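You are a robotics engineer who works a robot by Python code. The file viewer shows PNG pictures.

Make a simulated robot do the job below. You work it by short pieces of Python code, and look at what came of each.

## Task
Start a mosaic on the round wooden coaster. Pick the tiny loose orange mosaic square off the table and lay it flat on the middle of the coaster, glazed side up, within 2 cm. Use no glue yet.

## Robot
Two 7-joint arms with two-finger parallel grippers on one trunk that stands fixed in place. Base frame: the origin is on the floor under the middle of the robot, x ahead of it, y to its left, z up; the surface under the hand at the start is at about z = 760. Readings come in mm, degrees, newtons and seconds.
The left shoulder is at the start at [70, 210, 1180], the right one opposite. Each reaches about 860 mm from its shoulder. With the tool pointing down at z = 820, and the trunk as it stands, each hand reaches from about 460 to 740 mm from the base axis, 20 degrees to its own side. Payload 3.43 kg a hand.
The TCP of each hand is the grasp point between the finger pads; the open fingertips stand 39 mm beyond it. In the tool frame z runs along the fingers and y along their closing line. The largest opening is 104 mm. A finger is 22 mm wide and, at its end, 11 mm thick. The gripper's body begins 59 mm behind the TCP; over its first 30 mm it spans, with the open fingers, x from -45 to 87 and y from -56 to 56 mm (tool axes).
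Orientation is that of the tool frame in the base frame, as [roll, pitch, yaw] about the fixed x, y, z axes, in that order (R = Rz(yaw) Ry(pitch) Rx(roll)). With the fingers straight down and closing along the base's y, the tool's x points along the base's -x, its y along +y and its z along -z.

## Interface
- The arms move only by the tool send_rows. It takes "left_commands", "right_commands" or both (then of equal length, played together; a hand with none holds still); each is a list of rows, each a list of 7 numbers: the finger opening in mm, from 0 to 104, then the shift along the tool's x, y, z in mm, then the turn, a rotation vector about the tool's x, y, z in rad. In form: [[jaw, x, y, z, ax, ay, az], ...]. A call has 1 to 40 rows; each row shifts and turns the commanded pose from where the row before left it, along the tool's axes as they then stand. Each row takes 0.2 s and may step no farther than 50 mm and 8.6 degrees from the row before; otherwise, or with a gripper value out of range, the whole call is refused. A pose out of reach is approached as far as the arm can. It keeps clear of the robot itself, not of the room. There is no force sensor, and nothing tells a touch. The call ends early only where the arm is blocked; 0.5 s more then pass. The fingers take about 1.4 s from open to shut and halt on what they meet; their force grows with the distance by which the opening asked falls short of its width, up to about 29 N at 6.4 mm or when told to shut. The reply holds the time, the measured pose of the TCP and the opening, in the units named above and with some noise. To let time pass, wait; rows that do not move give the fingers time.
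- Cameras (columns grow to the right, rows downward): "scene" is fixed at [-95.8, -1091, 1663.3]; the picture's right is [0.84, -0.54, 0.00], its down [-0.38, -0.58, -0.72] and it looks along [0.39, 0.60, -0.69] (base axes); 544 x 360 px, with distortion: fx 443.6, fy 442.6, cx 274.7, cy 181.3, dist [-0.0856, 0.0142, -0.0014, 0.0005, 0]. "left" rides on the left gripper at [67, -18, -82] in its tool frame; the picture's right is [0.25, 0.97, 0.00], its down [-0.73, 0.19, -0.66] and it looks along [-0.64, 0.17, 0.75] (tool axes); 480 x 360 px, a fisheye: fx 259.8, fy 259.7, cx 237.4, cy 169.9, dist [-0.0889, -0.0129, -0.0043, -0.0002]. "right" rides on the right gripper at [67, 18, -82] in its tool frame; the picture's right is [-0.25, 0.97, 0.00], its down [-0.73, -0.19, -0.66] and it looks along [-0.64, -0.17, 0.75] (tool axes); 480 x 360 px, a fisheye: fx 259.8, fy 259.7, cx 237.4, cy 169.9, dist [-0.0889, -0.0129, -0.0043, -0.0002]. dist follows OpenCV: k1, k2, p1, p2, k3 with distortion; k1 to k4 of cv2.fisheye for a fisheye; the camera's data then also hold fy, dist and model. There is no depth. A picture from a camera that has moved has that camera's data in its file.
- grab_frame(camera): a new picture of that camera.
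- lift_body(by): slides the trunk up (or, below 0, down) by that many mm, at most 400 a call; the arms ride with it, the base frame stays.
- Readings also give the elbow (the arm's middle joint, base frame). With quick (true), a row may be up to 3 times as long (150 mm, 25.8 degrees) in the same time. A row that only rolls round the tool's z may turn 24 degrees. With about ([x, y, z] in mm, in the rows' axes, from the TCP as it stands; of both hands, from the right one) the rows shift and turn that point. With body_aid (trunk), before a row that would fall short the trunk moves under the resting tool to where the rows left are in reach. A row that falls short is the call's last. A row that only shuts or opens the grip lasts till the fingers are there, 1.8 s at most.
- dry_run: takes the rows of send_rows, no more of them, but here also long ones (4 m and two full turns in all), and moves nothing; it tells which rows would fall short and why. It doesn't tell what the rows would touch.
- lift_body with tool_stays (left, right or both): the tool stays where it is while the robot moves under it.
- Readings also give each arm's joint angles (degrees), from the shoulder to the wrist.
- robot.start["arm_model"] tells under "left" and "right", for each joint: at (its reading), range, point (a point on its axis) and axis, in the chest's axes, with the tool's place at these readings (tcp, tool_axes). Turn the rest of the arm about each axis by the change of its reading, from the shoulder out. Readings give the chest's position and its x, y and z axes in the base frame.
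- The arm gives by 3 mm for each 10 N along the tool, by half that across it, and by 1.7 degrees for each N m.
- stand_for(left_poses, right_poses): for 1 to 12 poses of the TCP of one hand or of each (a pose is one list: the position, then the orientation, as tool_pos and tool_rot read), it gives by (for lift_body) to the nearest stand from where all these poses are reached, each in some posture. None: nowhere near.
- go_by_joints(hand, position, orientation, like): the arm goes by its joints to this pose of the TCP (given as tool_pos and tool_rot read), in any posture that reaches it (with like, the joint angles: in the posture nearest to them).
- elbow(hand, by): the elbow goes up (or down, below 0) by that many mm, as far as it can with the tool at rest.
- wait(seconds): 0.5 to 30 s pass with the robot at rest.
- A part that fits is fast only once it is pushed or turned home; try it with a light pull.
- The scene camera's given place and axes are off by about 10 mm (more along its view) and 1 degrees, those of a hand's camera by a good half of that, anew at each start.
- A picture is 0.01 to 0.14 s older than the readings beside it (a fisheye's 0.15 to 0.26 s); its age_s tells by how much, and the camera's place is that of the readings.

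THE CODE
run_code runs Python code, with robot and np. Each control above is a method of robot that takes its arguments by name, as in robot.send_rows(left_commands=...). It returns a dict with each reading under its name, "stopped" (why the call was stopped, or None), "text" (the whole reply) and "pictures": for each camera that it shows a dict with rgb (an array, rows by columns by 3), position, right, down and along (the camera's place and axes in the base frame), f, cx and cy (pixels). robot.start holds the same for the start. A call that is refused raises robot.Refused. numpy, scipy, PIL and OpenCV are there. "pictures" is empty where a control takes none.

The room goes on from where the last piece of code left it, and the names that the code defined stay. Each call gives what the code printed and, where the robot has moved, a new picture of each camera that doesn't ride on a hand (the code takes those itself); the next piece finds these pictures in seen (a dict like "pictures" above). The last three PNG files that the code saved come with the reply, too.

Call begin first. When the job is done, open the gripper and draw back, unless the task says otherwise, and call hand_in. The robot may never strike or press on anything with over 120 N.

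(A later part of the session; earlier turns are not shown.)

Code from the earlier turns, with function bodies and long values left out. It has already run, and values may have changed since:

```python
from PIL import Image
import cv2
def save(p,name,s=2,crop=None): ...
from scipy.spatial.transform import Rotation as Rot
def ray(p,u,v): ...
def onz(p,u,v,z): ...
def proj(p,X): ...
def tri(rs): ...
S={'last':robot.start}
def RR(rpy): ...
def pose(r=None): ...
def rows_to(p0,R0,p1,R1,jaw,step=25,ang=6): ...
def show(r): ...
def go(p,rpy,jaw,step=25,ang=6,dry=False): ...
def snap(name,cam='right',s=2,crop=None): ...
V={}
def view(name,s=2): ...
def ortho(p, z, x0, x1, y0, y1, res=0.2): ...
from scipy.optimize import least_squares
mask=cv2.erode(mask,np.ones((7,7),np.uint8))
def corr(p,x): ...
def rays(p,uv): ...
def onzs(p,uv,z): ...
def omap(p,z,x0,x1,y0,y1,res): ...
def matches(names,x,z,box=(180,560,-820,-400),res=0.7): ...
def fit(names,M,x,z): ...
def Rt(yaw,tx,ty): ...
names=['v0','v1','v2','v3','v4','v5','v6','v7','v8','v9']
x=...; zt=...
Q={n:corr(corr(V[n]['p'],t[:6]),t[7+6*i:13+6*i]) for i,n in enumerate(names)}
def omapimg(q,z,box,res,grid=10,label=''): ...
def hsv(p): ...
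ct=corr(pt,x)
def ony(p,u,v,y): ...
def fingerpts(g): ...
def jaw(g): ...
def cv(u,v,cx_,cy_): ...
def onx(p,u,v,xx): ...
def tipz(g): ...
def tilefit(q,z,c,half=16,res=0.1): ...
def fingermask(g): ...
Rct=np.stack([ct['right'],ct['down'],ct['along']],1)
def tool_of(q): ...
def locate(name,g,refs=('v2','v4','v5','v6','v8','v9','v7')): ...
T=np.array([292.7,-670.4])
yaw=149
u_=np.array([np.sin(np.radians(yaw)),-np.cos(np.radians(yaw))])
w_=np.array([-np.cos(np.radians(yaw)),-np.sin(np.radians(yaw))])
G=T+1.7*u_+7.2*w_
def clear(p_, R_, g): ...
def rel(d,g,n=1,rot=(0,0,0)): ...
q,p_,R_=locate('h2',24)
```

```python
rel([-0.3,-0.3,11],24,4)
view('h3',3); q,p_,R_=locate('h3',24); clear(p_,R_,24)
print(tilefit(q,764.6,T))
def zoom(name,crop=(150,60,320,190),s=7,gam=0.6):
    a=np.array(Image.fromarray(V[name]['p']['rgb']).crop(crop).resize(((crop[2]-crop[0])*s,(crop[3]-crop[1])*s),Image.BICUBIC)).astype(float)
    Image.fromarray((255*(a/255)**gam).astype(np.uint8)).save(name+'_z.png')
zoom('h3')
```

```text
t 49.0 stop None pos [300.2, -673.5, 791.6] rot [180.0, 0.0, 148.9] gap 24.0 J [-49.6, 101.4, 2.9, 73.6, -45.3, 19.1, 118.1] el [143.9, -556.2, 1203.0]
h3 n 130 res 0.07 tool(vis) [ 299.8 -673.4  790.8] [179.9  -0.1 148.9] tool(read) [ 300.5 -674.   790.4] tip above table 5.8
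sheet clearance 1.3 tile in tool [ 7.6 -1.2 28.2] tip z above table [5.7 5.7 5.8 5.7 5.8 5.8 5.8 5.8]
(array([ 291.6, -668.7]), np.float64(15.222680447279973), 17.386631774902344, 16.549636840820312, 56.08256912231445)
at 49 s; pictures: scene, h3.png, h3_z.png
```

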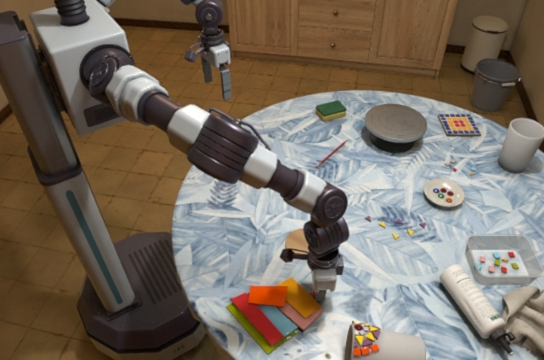

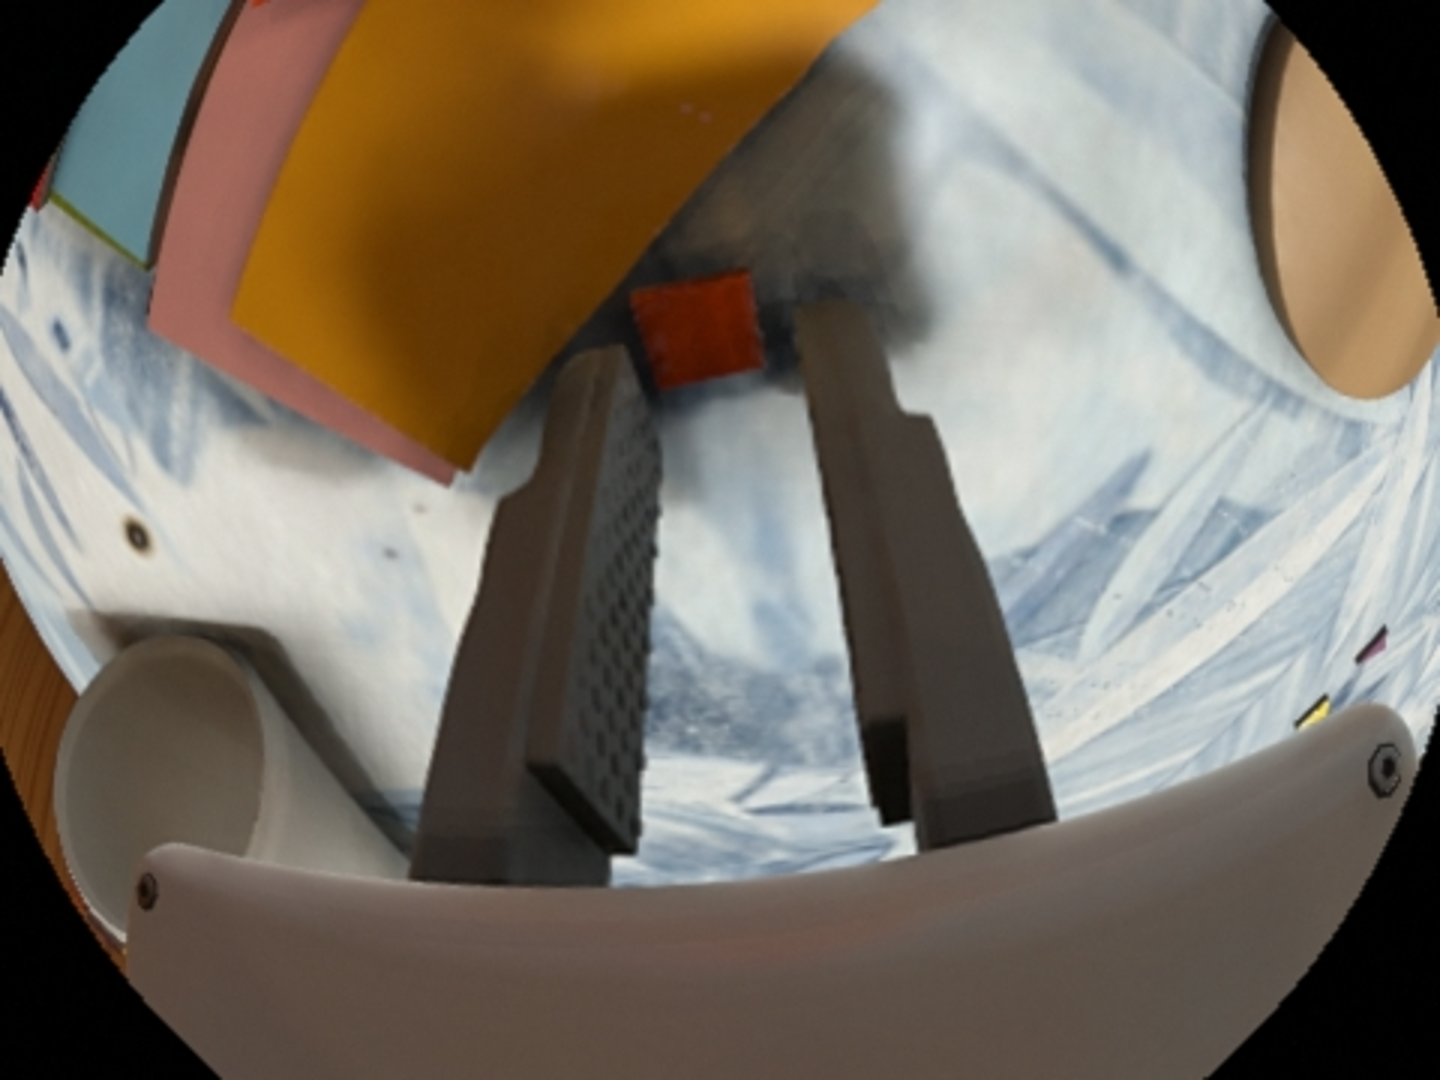

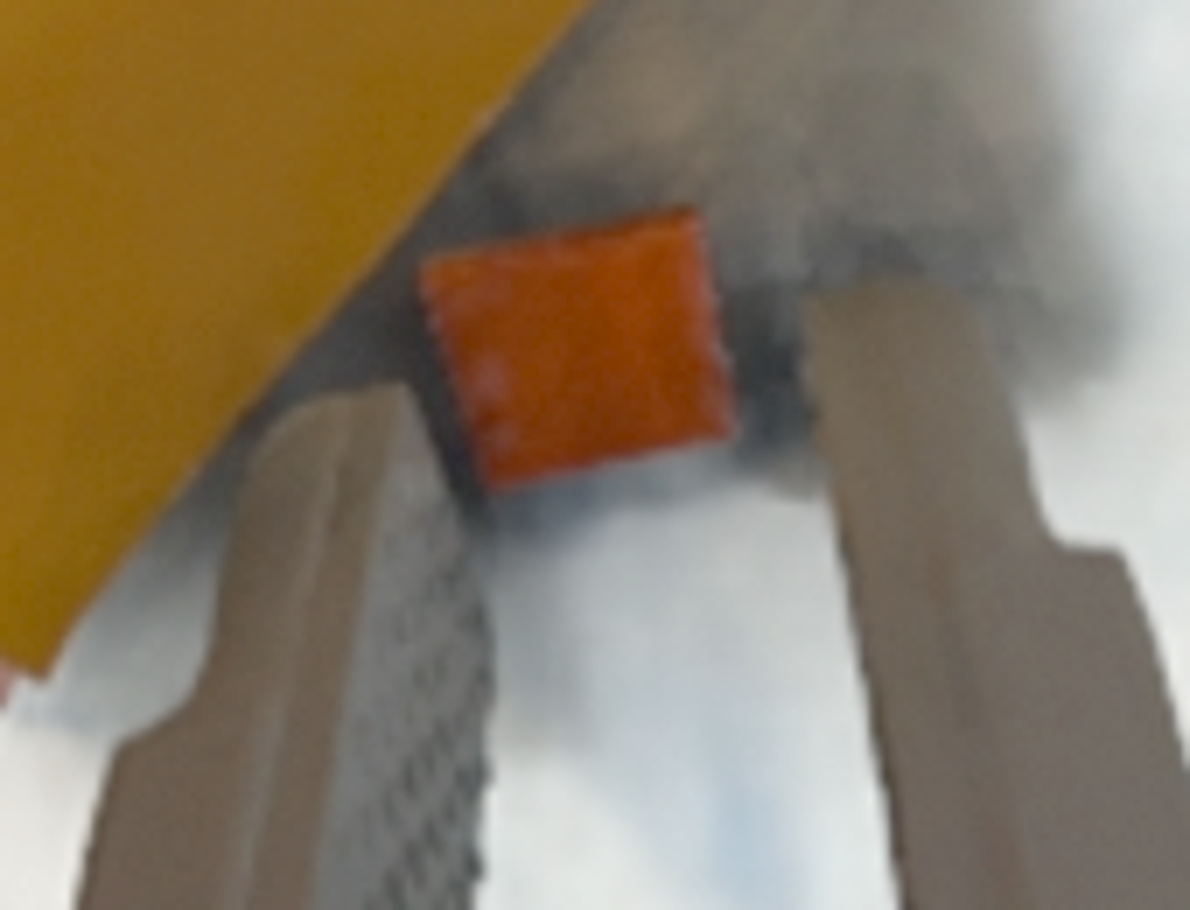

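```python
rel([0,0,5.2],24,3)
view('h4',3); q,p_,R_=locate('h4',24); clear(p_,R_,24); zoom('h4')
dz=p_[2]-tipz(20)-zt-0.2
print(dz)
robot.send_rows(right_commands=[[20,0,0,0,0,0,0]])
rel([1.2,0,float(np.clip(dz,-1,2.5))],20,2)
view('h5',3); q,p_,R_=locate('h5',20); clear(p_,R_,20); zoom('h5')
```

```text
t 50.5 stop None pos [301.9, -672.9, 784.8] rot [180.0, 0.0, 148.9] gap 24.0 J [-52.1, 101.7, 3.9, 73.4, -43.8, 19.3, 118.9] el [147.8, -557.1, 1201.1]
h4 n 127 res 0.08 tool(vis) [ 300.  -673.   785.6] [179.9  -0.  148.9] tool(read) [ 300.  -672.4  785.3] tip above table 0.6
sheet clearance 1.6 tile in tool [ 7.6 -1.6 23. ] tip z above table [0.6 0.6 0.6 0.6 0.6 0.6 0.6 0.6]
1.1255469826262925
t 52.1 stop None pos [300.1, -671.3, 786.1] rot [180.0, 0.4, 148.9] gap 20.0 J [-51.0, 101.1, 3.5, 73.9, -44.0, 18.4, 118.5] el [140.5, -555.8, 1201.1]
h5 n 134 res 0.06 tool(vis) [ 298.8 -672.7  784.5] [179.9   0.3 148.9] tool(read) [ 297.9 -673.1  785.1] tip above table 0.2
sheet clearance 1.8 tile in tool [ 6.5 -1.3 21.9] tip z above table [0.2 0.2 0.1 0.1 0.3 0.3 0.1 0.2]
at 53 s; pictures: scene, h4_z.png, h5.png, h5_z.png
```

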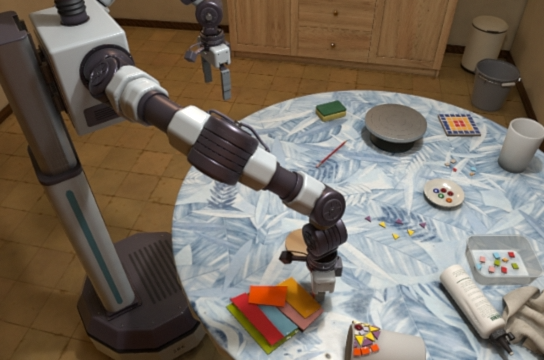

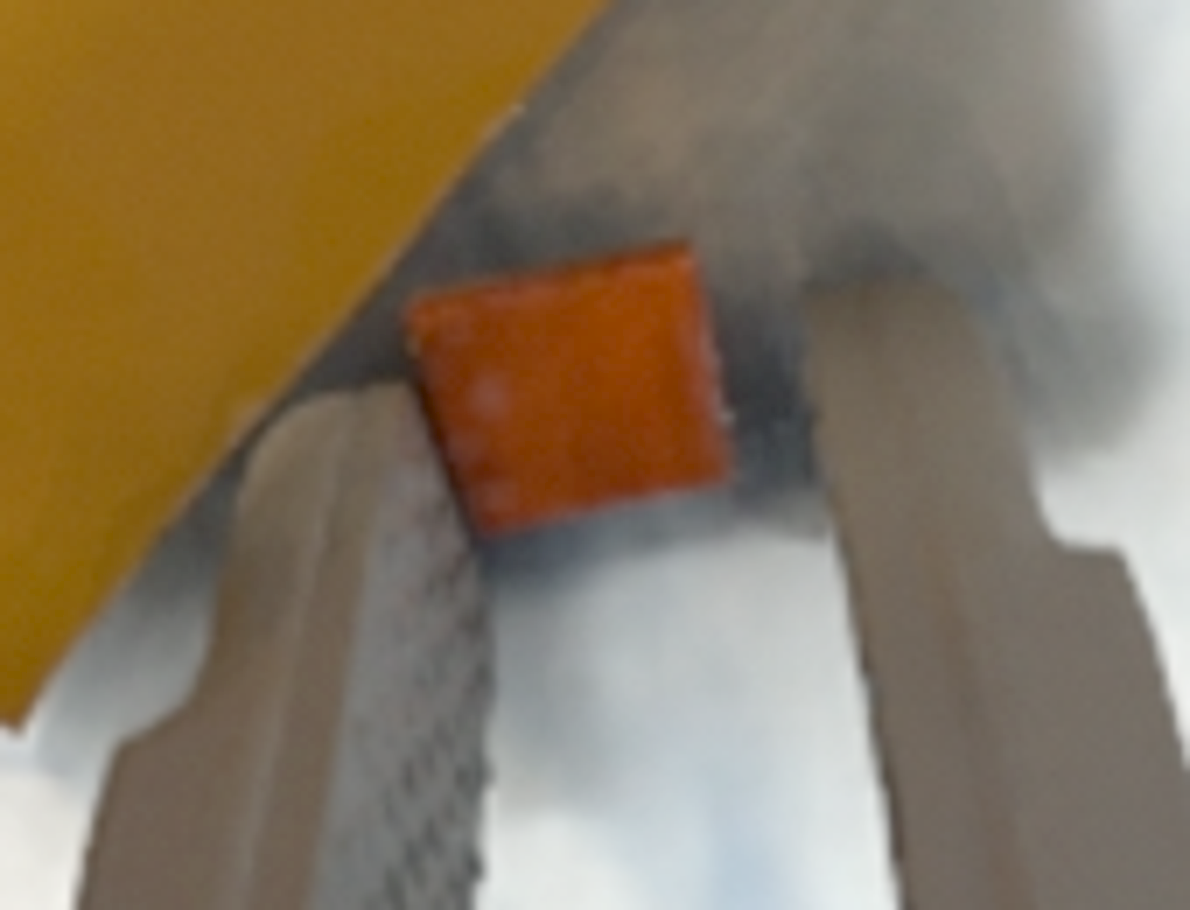

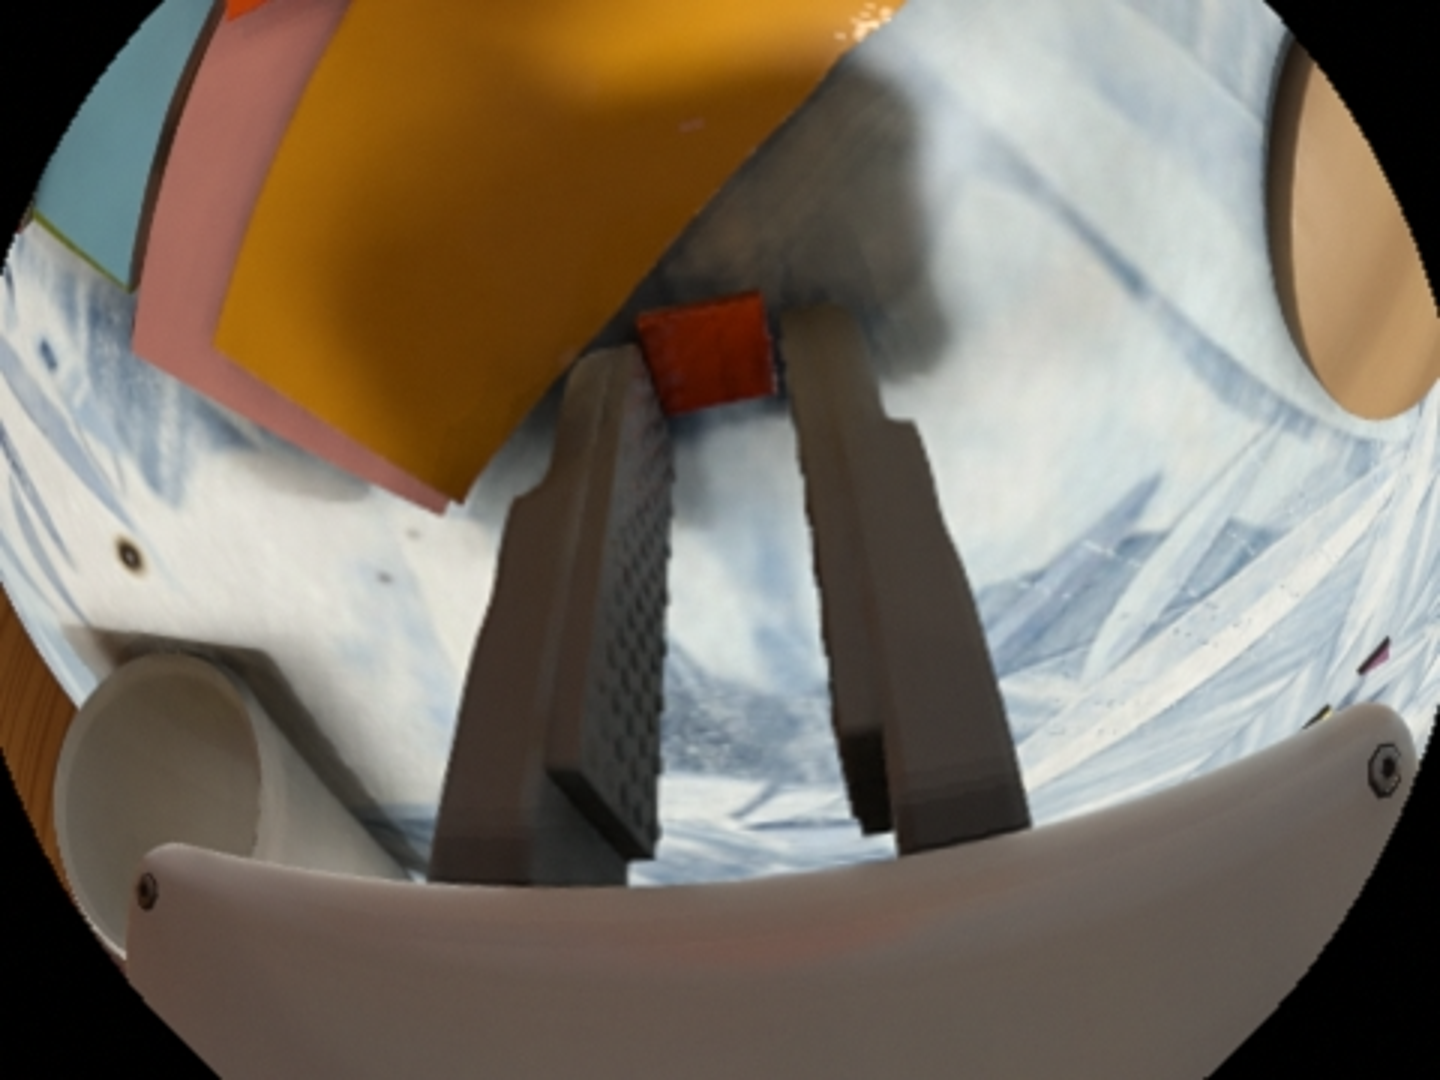

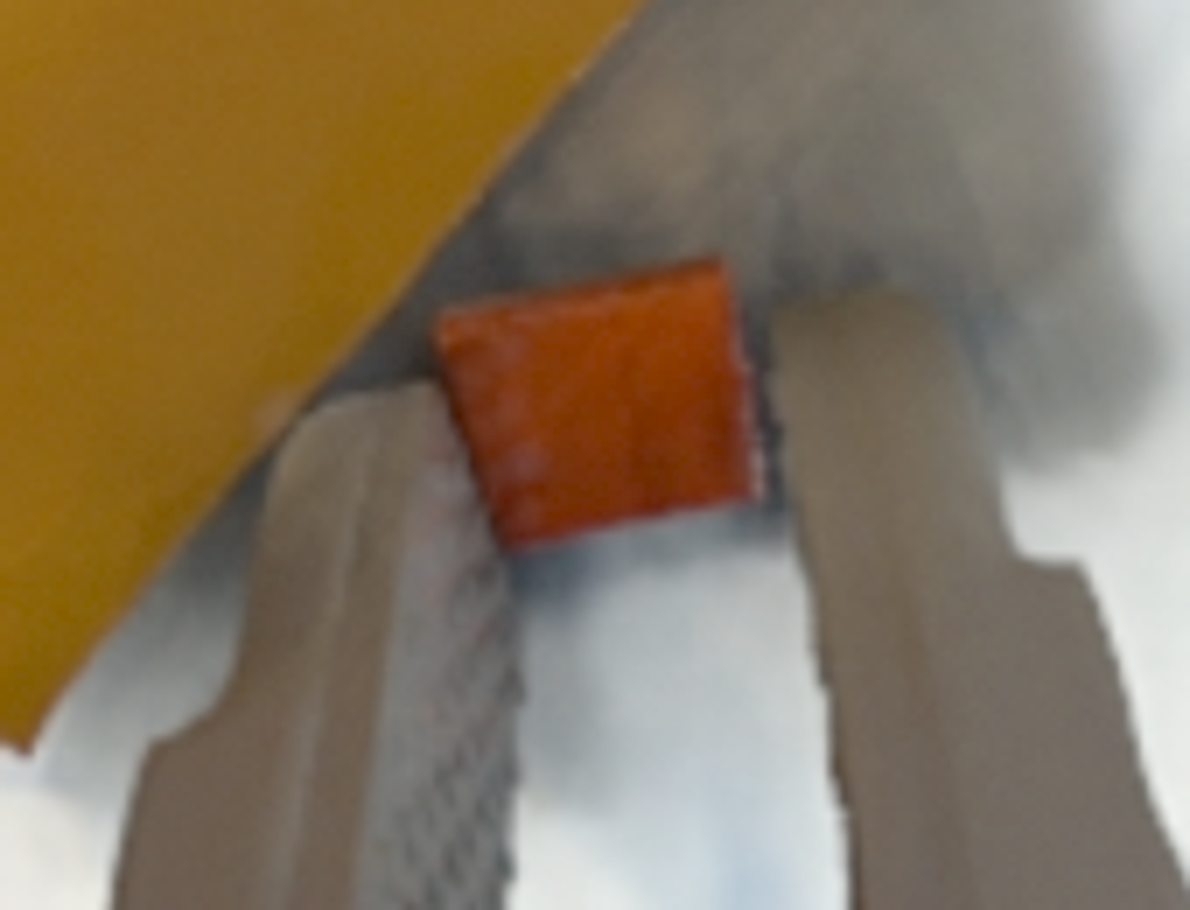

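```python
r=jaw(12.5); show(r)
view('h6',3); q,p_,R_=locate('h6',r['right_finger_gap']); clear(p_,R_,r['right_finger_gap']); zoom('h6')
```

```text
t 54.2 stop None pos [300.2, -672.3, 784.7] rot [179.9, 0.2, 149.0] gap 17.9 J [-51.6, 101.3, 3.8, 73.7, -43.8, 18.8, 118.7] el [144.7, -555.2, 1198.5]
h6 n 145 res 0.07 tool(vis) [ 299.2 -672.2  784.4] [179.8   0.1 148.9] tool(read) [ 299.7 -672.3  783.9] tip above table 0.4
sheet clearance 2.7 tile in tool [ 6.5 -1.8 21.8] tip z above table [0.4 0.4 0.4 0.4 0.5 0.5 0.4 0.5]
at 55 s; pictures: scene, h6.png, h6_z.png
```

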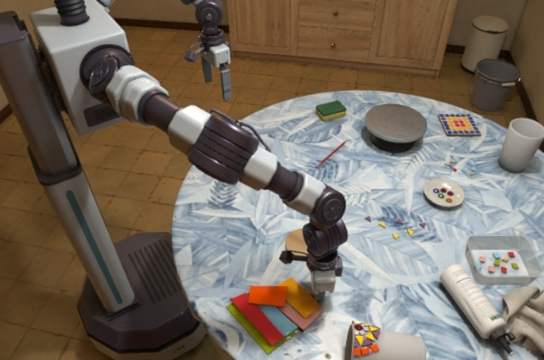

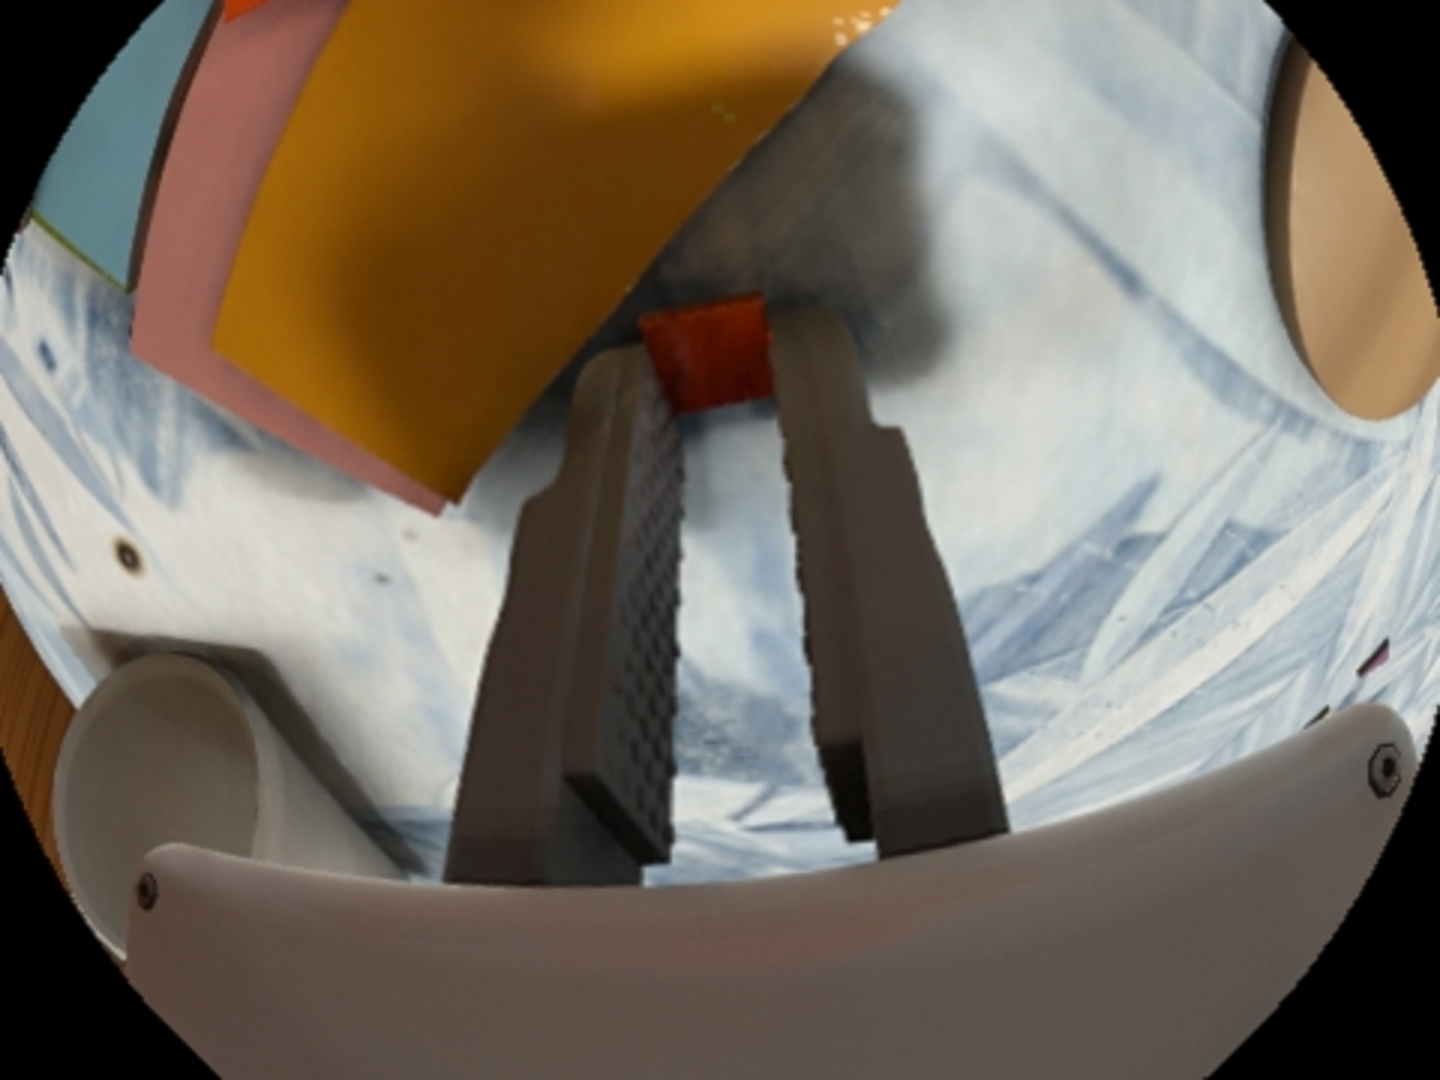

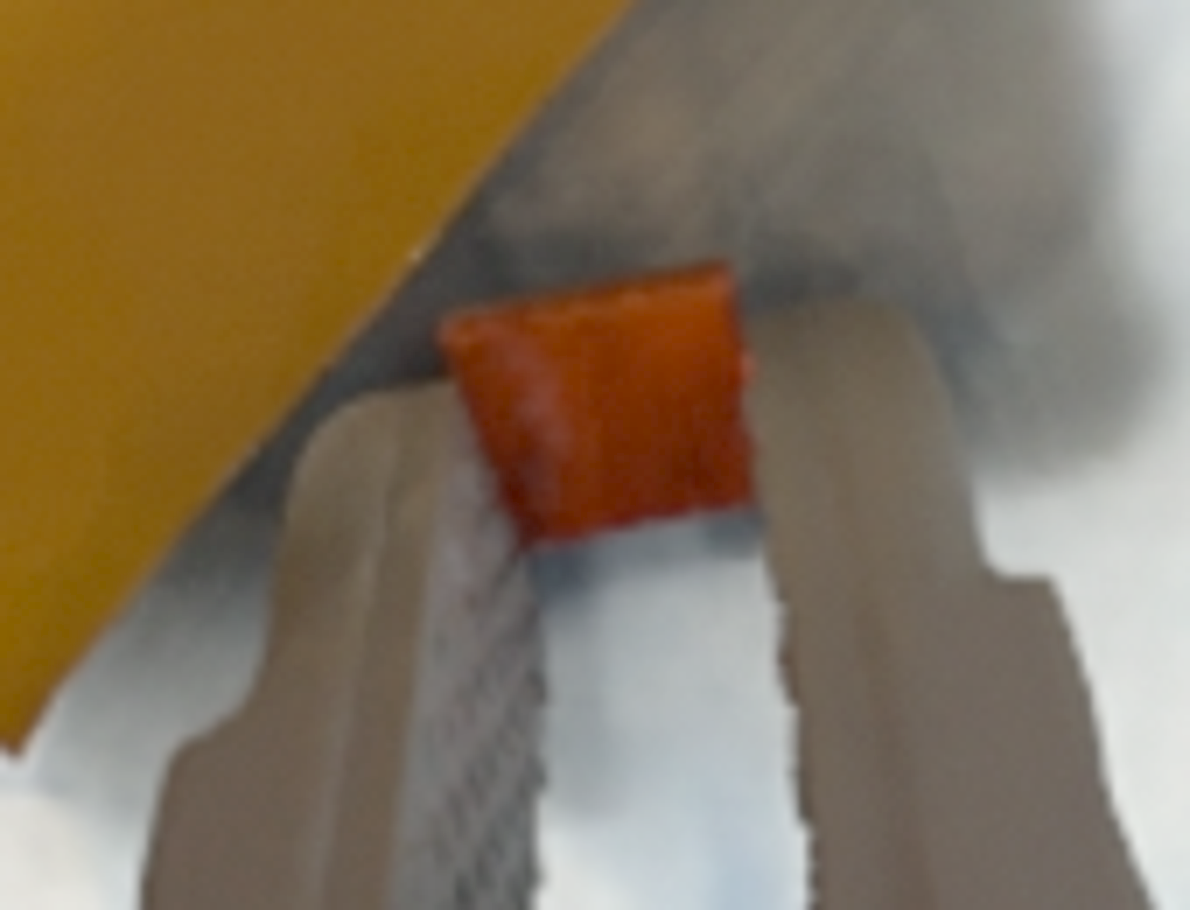

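```python
rel([-1.5,1,-4],12.5,3)
rel([-4,3,-21],12.5,5)
view('h7',3); zoom('h7')
```

```text
t 55.7 stop None pos [302.1, -672.4, 788.2] rot [179.9, 0.2, 149.0] gap 17.9 J [-50.2, 101.3, 3.4, 73.8, -44.8, 18.8, 118.4] el [144.7, -557.9, 1204.0]
t 57.3 stop None pos [305.8, -671.6, 808.8] rot [179.9, 0.2, 149.0] gap 17.9 J [-42.3, 101.0, 0.5, 74.6, -50.0, 18.1, 116.7] el [138.6, -559.0, 1208.6]
at 58 s; pictures: scene, h7.png, h7_z.png
```

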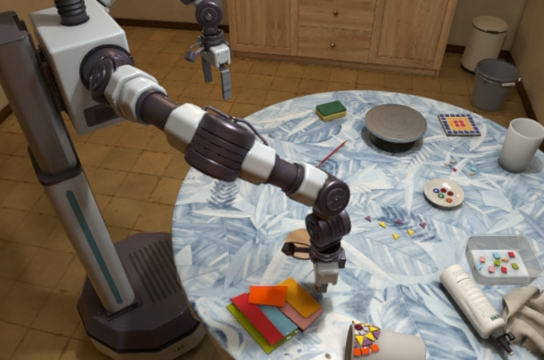

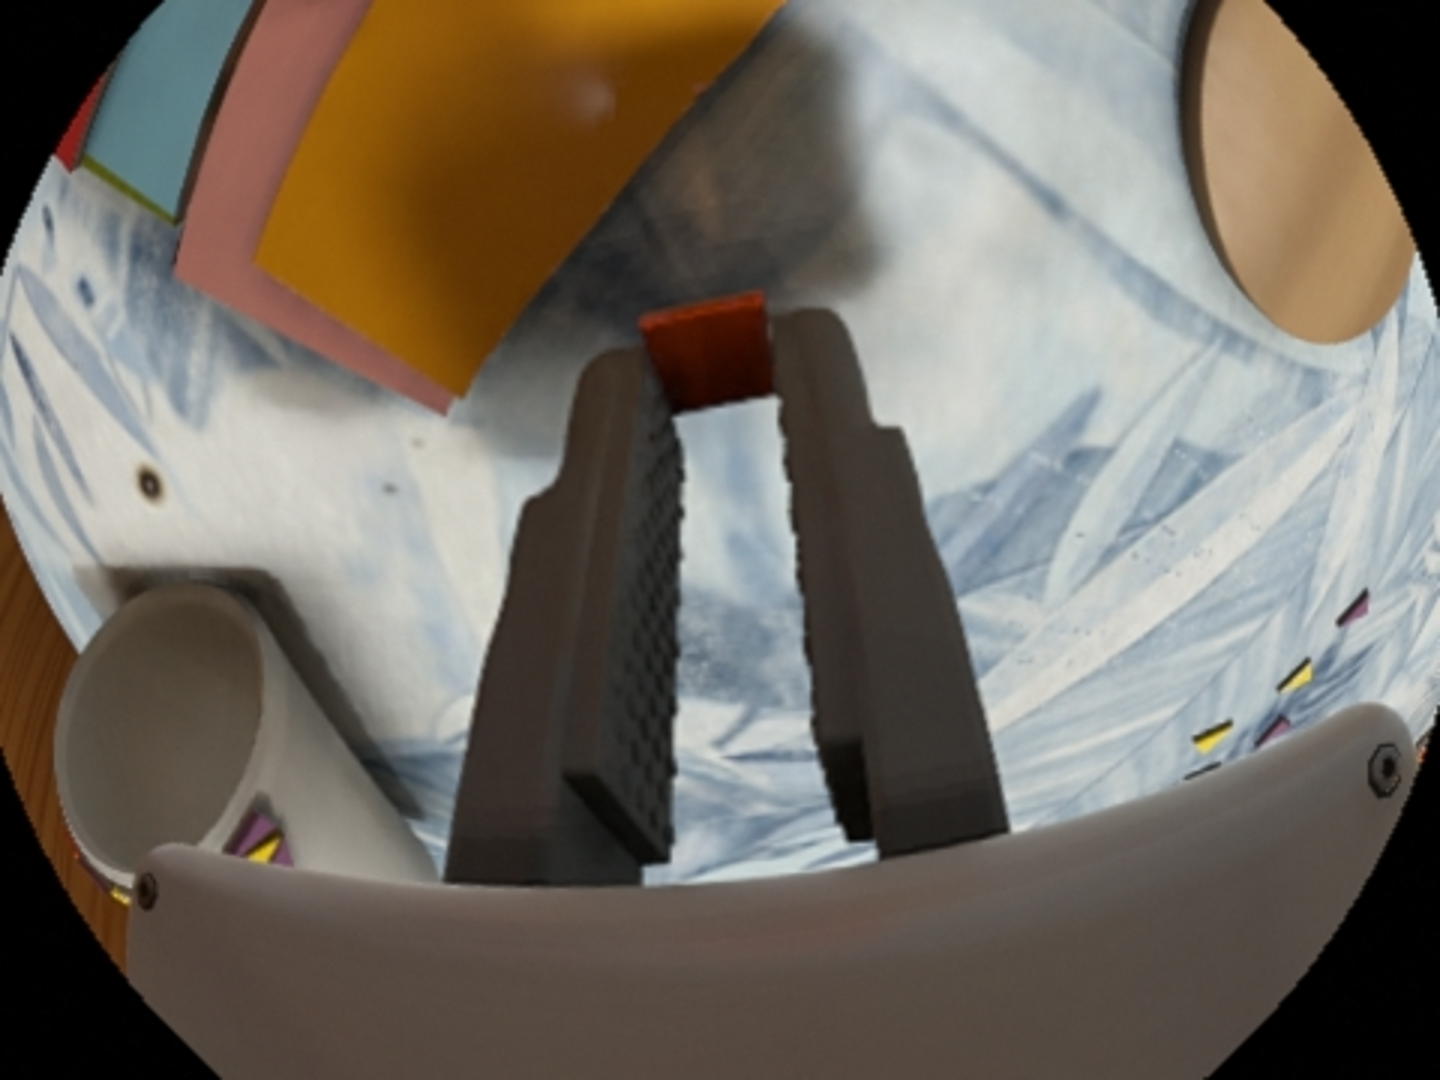

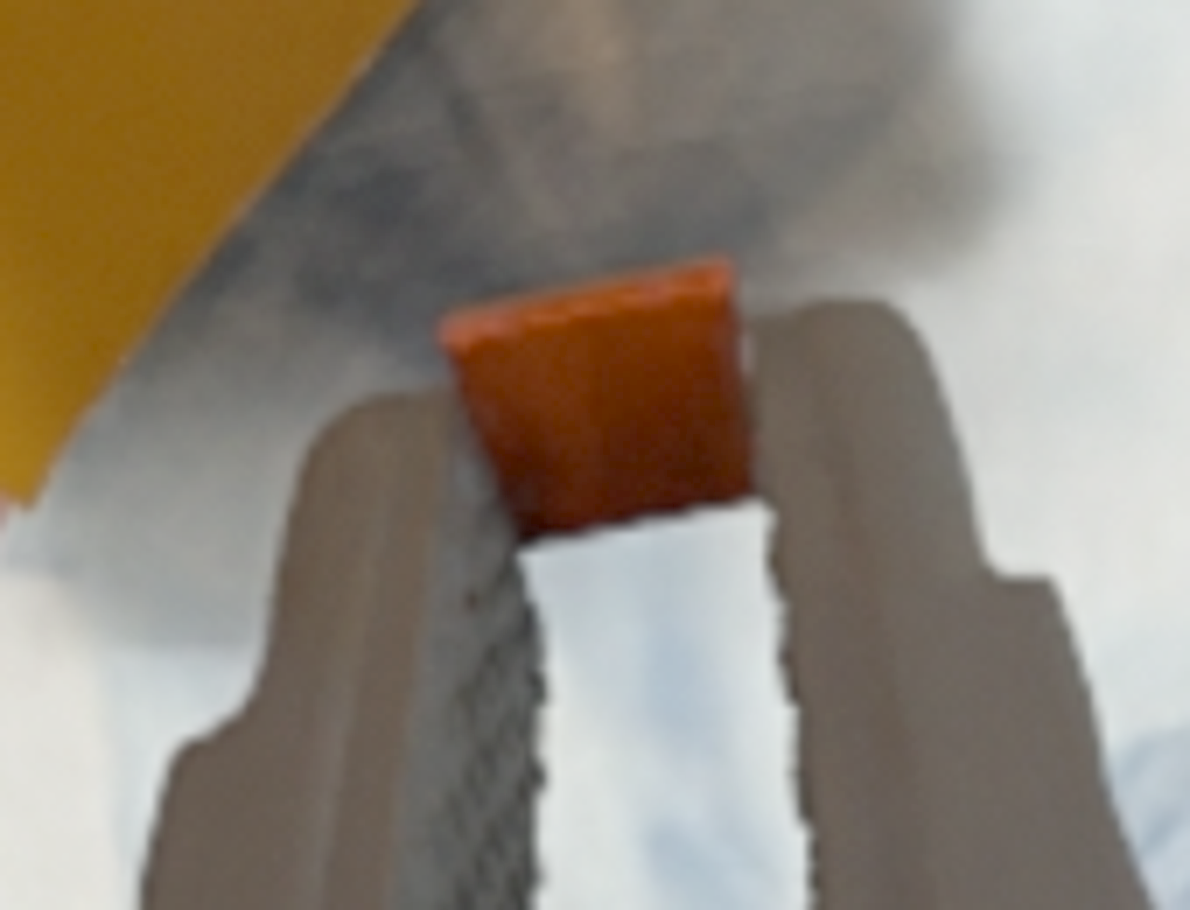

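```python
def rimpts(n,c=(359,-532),z=767):
    q=Q[n]; im=q['rgb'].astype(np.float32); m=V[n].get('mask',mask); out=[]
    rs=np.arange(40,60,0.1)
    for a in np.radians(np.arange(0,360,4)):
        W=np.stack([c[0]+rs*np.cos(a),c[1]+rs*np.sin(a),np.full(len(rs),z)],1)
        uv=proj(q,W).astype(np.float32)
        if uv.min()<2 or uv[:,0].max()>477 or uv[:,1].max()>357: continue
        if m[uv[:,1].astype(int),uv[:,0].astype(int)].min()==0: continue
        col=cv2.remap(im,uv[:,:1],uv[:,1:],cv2.INTER_LINEAR)[:,0]
        g=np.linalg.norm(np.gradient(cv2.GaussianBlur(col,(1,0),sigmaX=0,sigmaY=3),axis=0),axis=1)
        ks=[k for k in range(1,len(g)-1) if g[k]>=g[k-1] and g[k]>g[k+1] and g[k]>0.35*g.max()]
        if ks: out.append(uv[ks[0]])
    return np.array(out)
RP={n:rimpts(n) for n in ['v0','v3','v9','v7','v8','v4','f24','h3']}
print({k:len(v) for k,v in RP.items()})
s=least_squares(lambda t_:np.concatenate([np.linalg.norm(onzs(Q[n],uv,t_[2])[:,:2]-t_[:2],axis=1)-t_[3] for n,uv in RP.items() if len(uv)]),[359,-532,767,50],loss='soft_l1',f_scale=0.4)
print(s.x,np.median(np.abs(s.fun))); CO=s.x
off=np.array([6.5,0.6])  # tile in the tool frame
Rg=RR([180,0,149]); Gp=np.array([CO[0],CO[1],0])-Rg.apply([off[0],off[1],0])
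print(Gp)
go([Gp[0],Gp[1],812],[180,0,149],12.5,step=12)
view('c1',3); q,p_,R_=locate('c1',17.9); print(p_+R_.apply([6.5,0.6,23.8]))
```

```text
{'v0': 90, 'v3': 90, 'v9': 90, 'v7': 42, 'v8': 16, 'v4': 23, 'f24': 38, 'h3': 0}
[ 357.6 -532.7  769.1   49.5] 0.2678681822933697
[ 362.9 -536.6   -0. ]
t 61.5 stop None pos [364.4, -538.1, 811.7] rot [179.9, 0.0, 149.0] gap 17.9 J [-51.6, 109.2, 12.7, 97.6, -48.4, 6.5, 142.2] el [185.4, -544.5, 1234.3]
c1 n 37 res 0.1 tool(vis) [ 362.8 -538.3  812. ] [180.   -0.1 149.1] tool(read) [ 363.  -539.2  811.9] tip above table 28.1
[ 357.5 -534.4  788.2]
at 62 s; pictures: scene, c1.png
```

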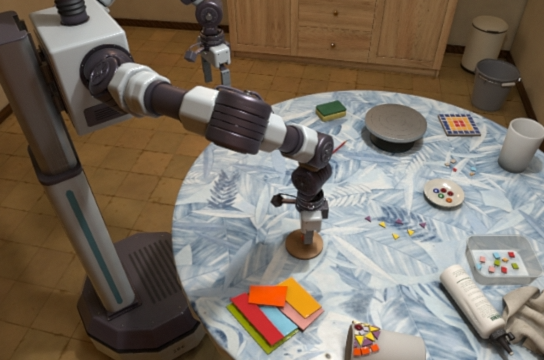

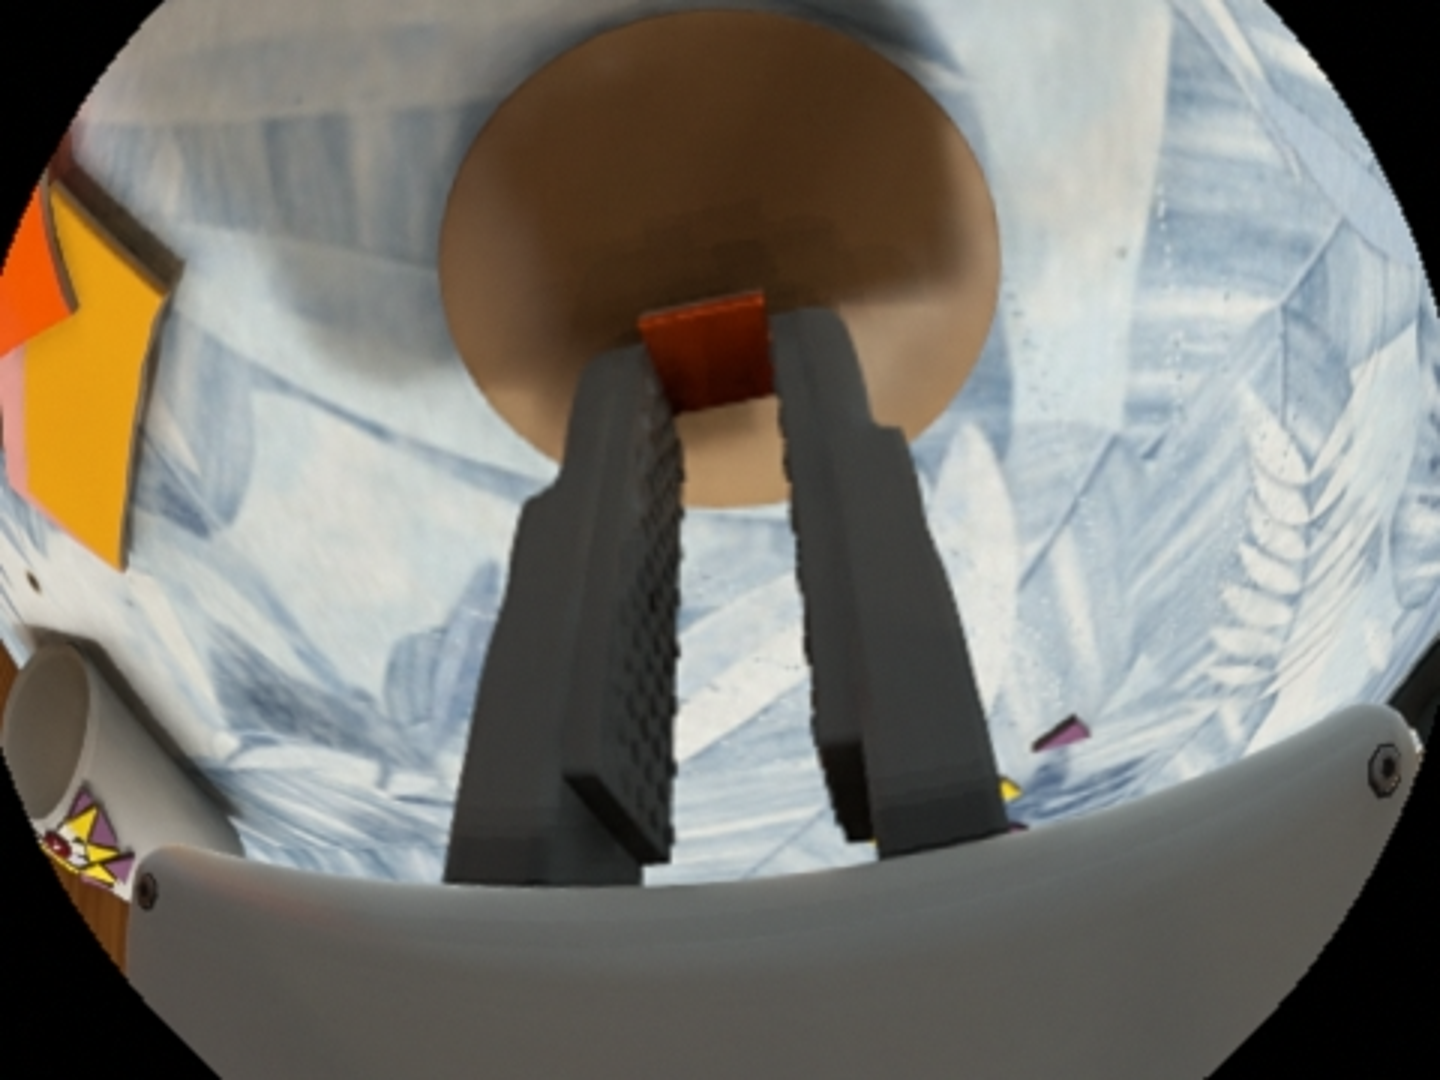

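```python
RP['c1']=rimpts('c1',CO[:2],769)
s=least_squares(lambda t_:np.concatenate([np.linalg.norm(onzs(Q[n],uv,t_[2])[:,:2]-t_[:2],axis=1)-t_[3] for n,uv in RP.items() if len(uv)]),[359,-532,767,50],loss='soft_l1',f_scale=0.4)
print(s.x,len(RP['c1']),np.median(np.abs(s.fun))); CO=s.x
tb=p_+R_.apply([6.5,0.6,23.8])
d=R_.inv().apply(np.array([CO[0],CO[1],CO[2]+3.5])-tb); print(d)
rel(d,12.5,4)
view('c2',3); q,p_,R_=locate('c2',17.9,refs=('v0','v1','v2','v3','v4','v6','v8','v9','v7')); print(p_+R_.apply([6.5,0.6,23.8])); zoom('c2')
```

```text
[ 357.6 -532.7  769.1   49.5] 43 0.25933784319740383
[ 0.8  1.5 15.6]
t 63.1 stop None pos [364.8, -534.1, 796.3] rot [-180.0, -0.1, 149.0] gap 17.9 J [-56.2, 110.2, 14.0, 97.1, -45.4, 5.9, 143.1] el [193.9, -539.3, 1226.4]
c2 n 128 res 0.11 tool(vis) [ 363.  -534.7  796.9] [180.   -0.1 149. ] tool(read) [ 362.6 -534.7  796.8] tip above table 13.0
[ 357.7 -530.8  773.2]
at 64 s; pictures: scene, c2.png, c2_z.png
```

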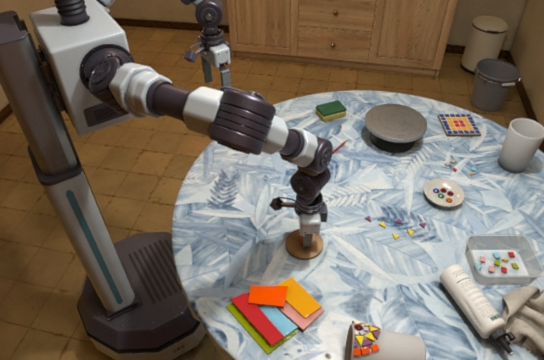

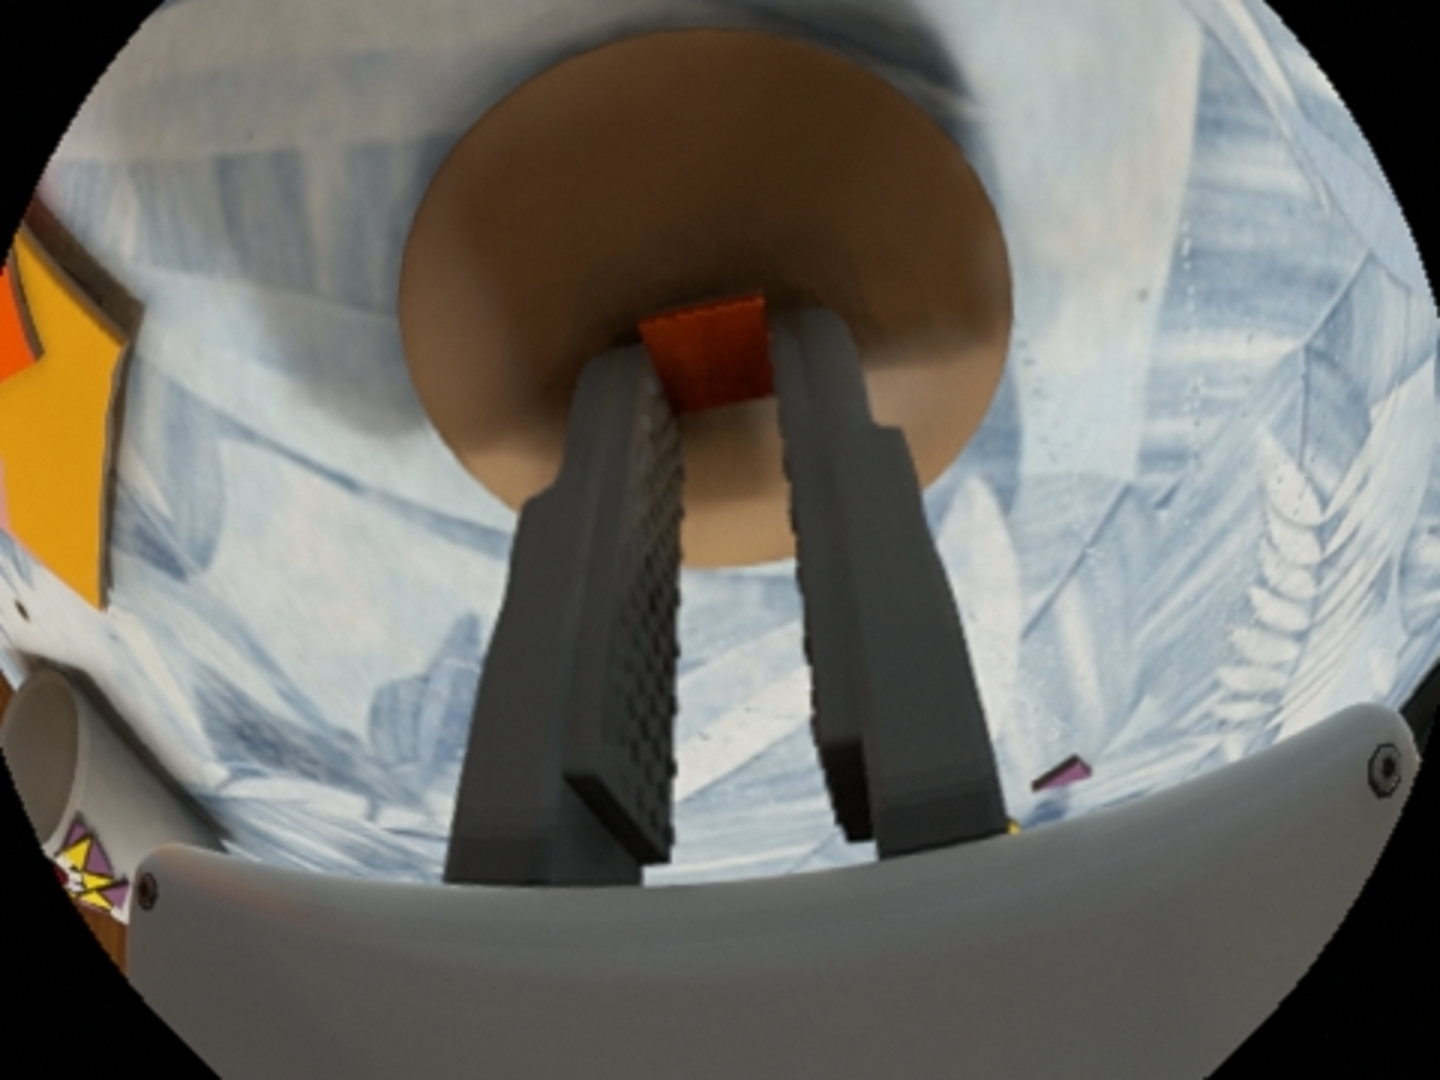

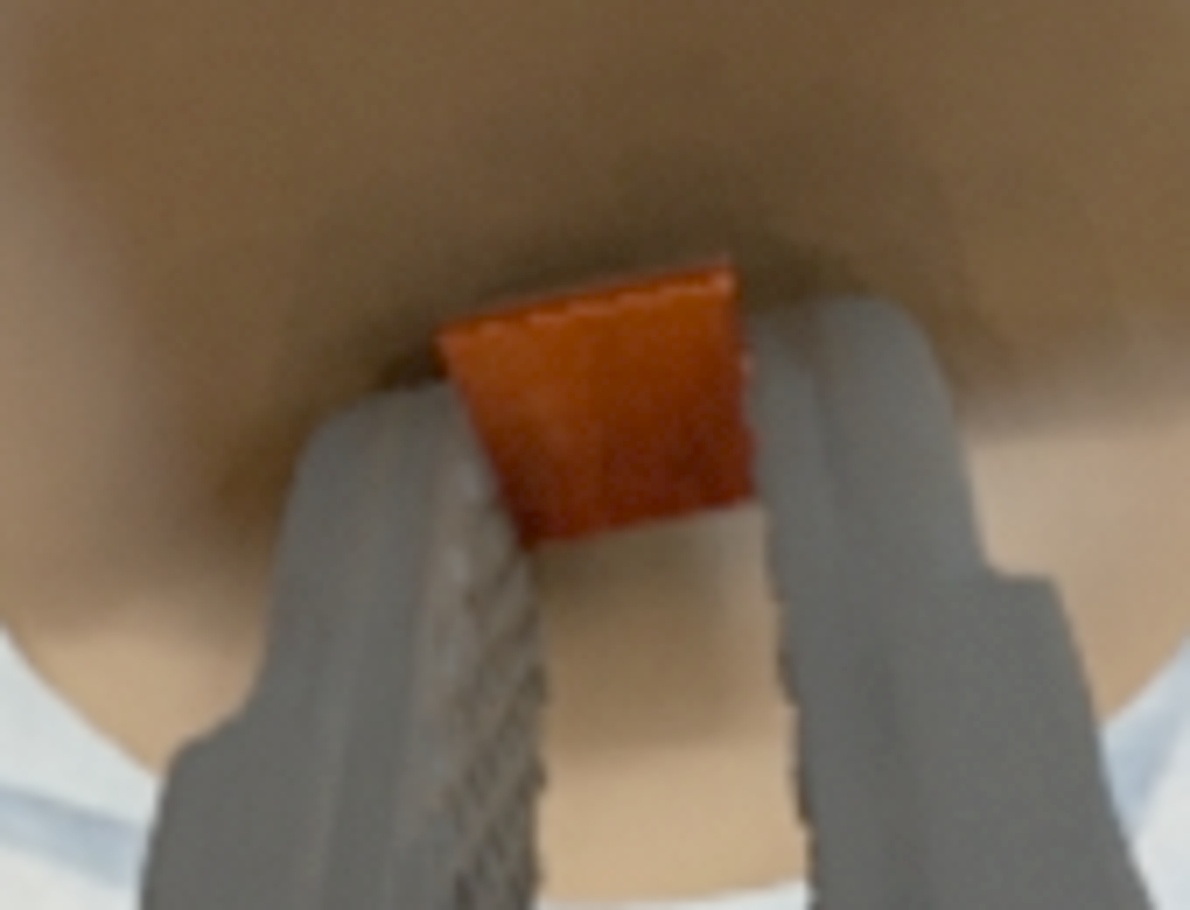

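```python
allrefs=('v0','v1','v2','v3','v4','v6','v8','v9','v7')
rel([-0.5,-0.8,4.2],12.5,4)
view('c3',3); q,p_,R_=locate('c3',17.9,refs=allrefs); print(p_+R_.apply([6.5,0.6,23.8])); zoom('c3')
```

```text
t 64.7 stop None pos [364.8, -534.9, 793.5] rot [179.9, 0.0, 149.0] gap 17.9 J [-57.2, 110.3, 14.2, 96.5, -44.6, 6.0, 143.0] el [194.3, -538.3, 1226.0]
c3 n 129 res 0.11 tool(vis) [ 363.2 -535.9  793.4] [-180.    -0.1  149. ] tool(read) [ 363.6 -535.7  793.3] tip above table 9.5
[ 357.9 -532.1  769.6]
at 65 s; pictures: scene, c3.png, c3_z.png
```

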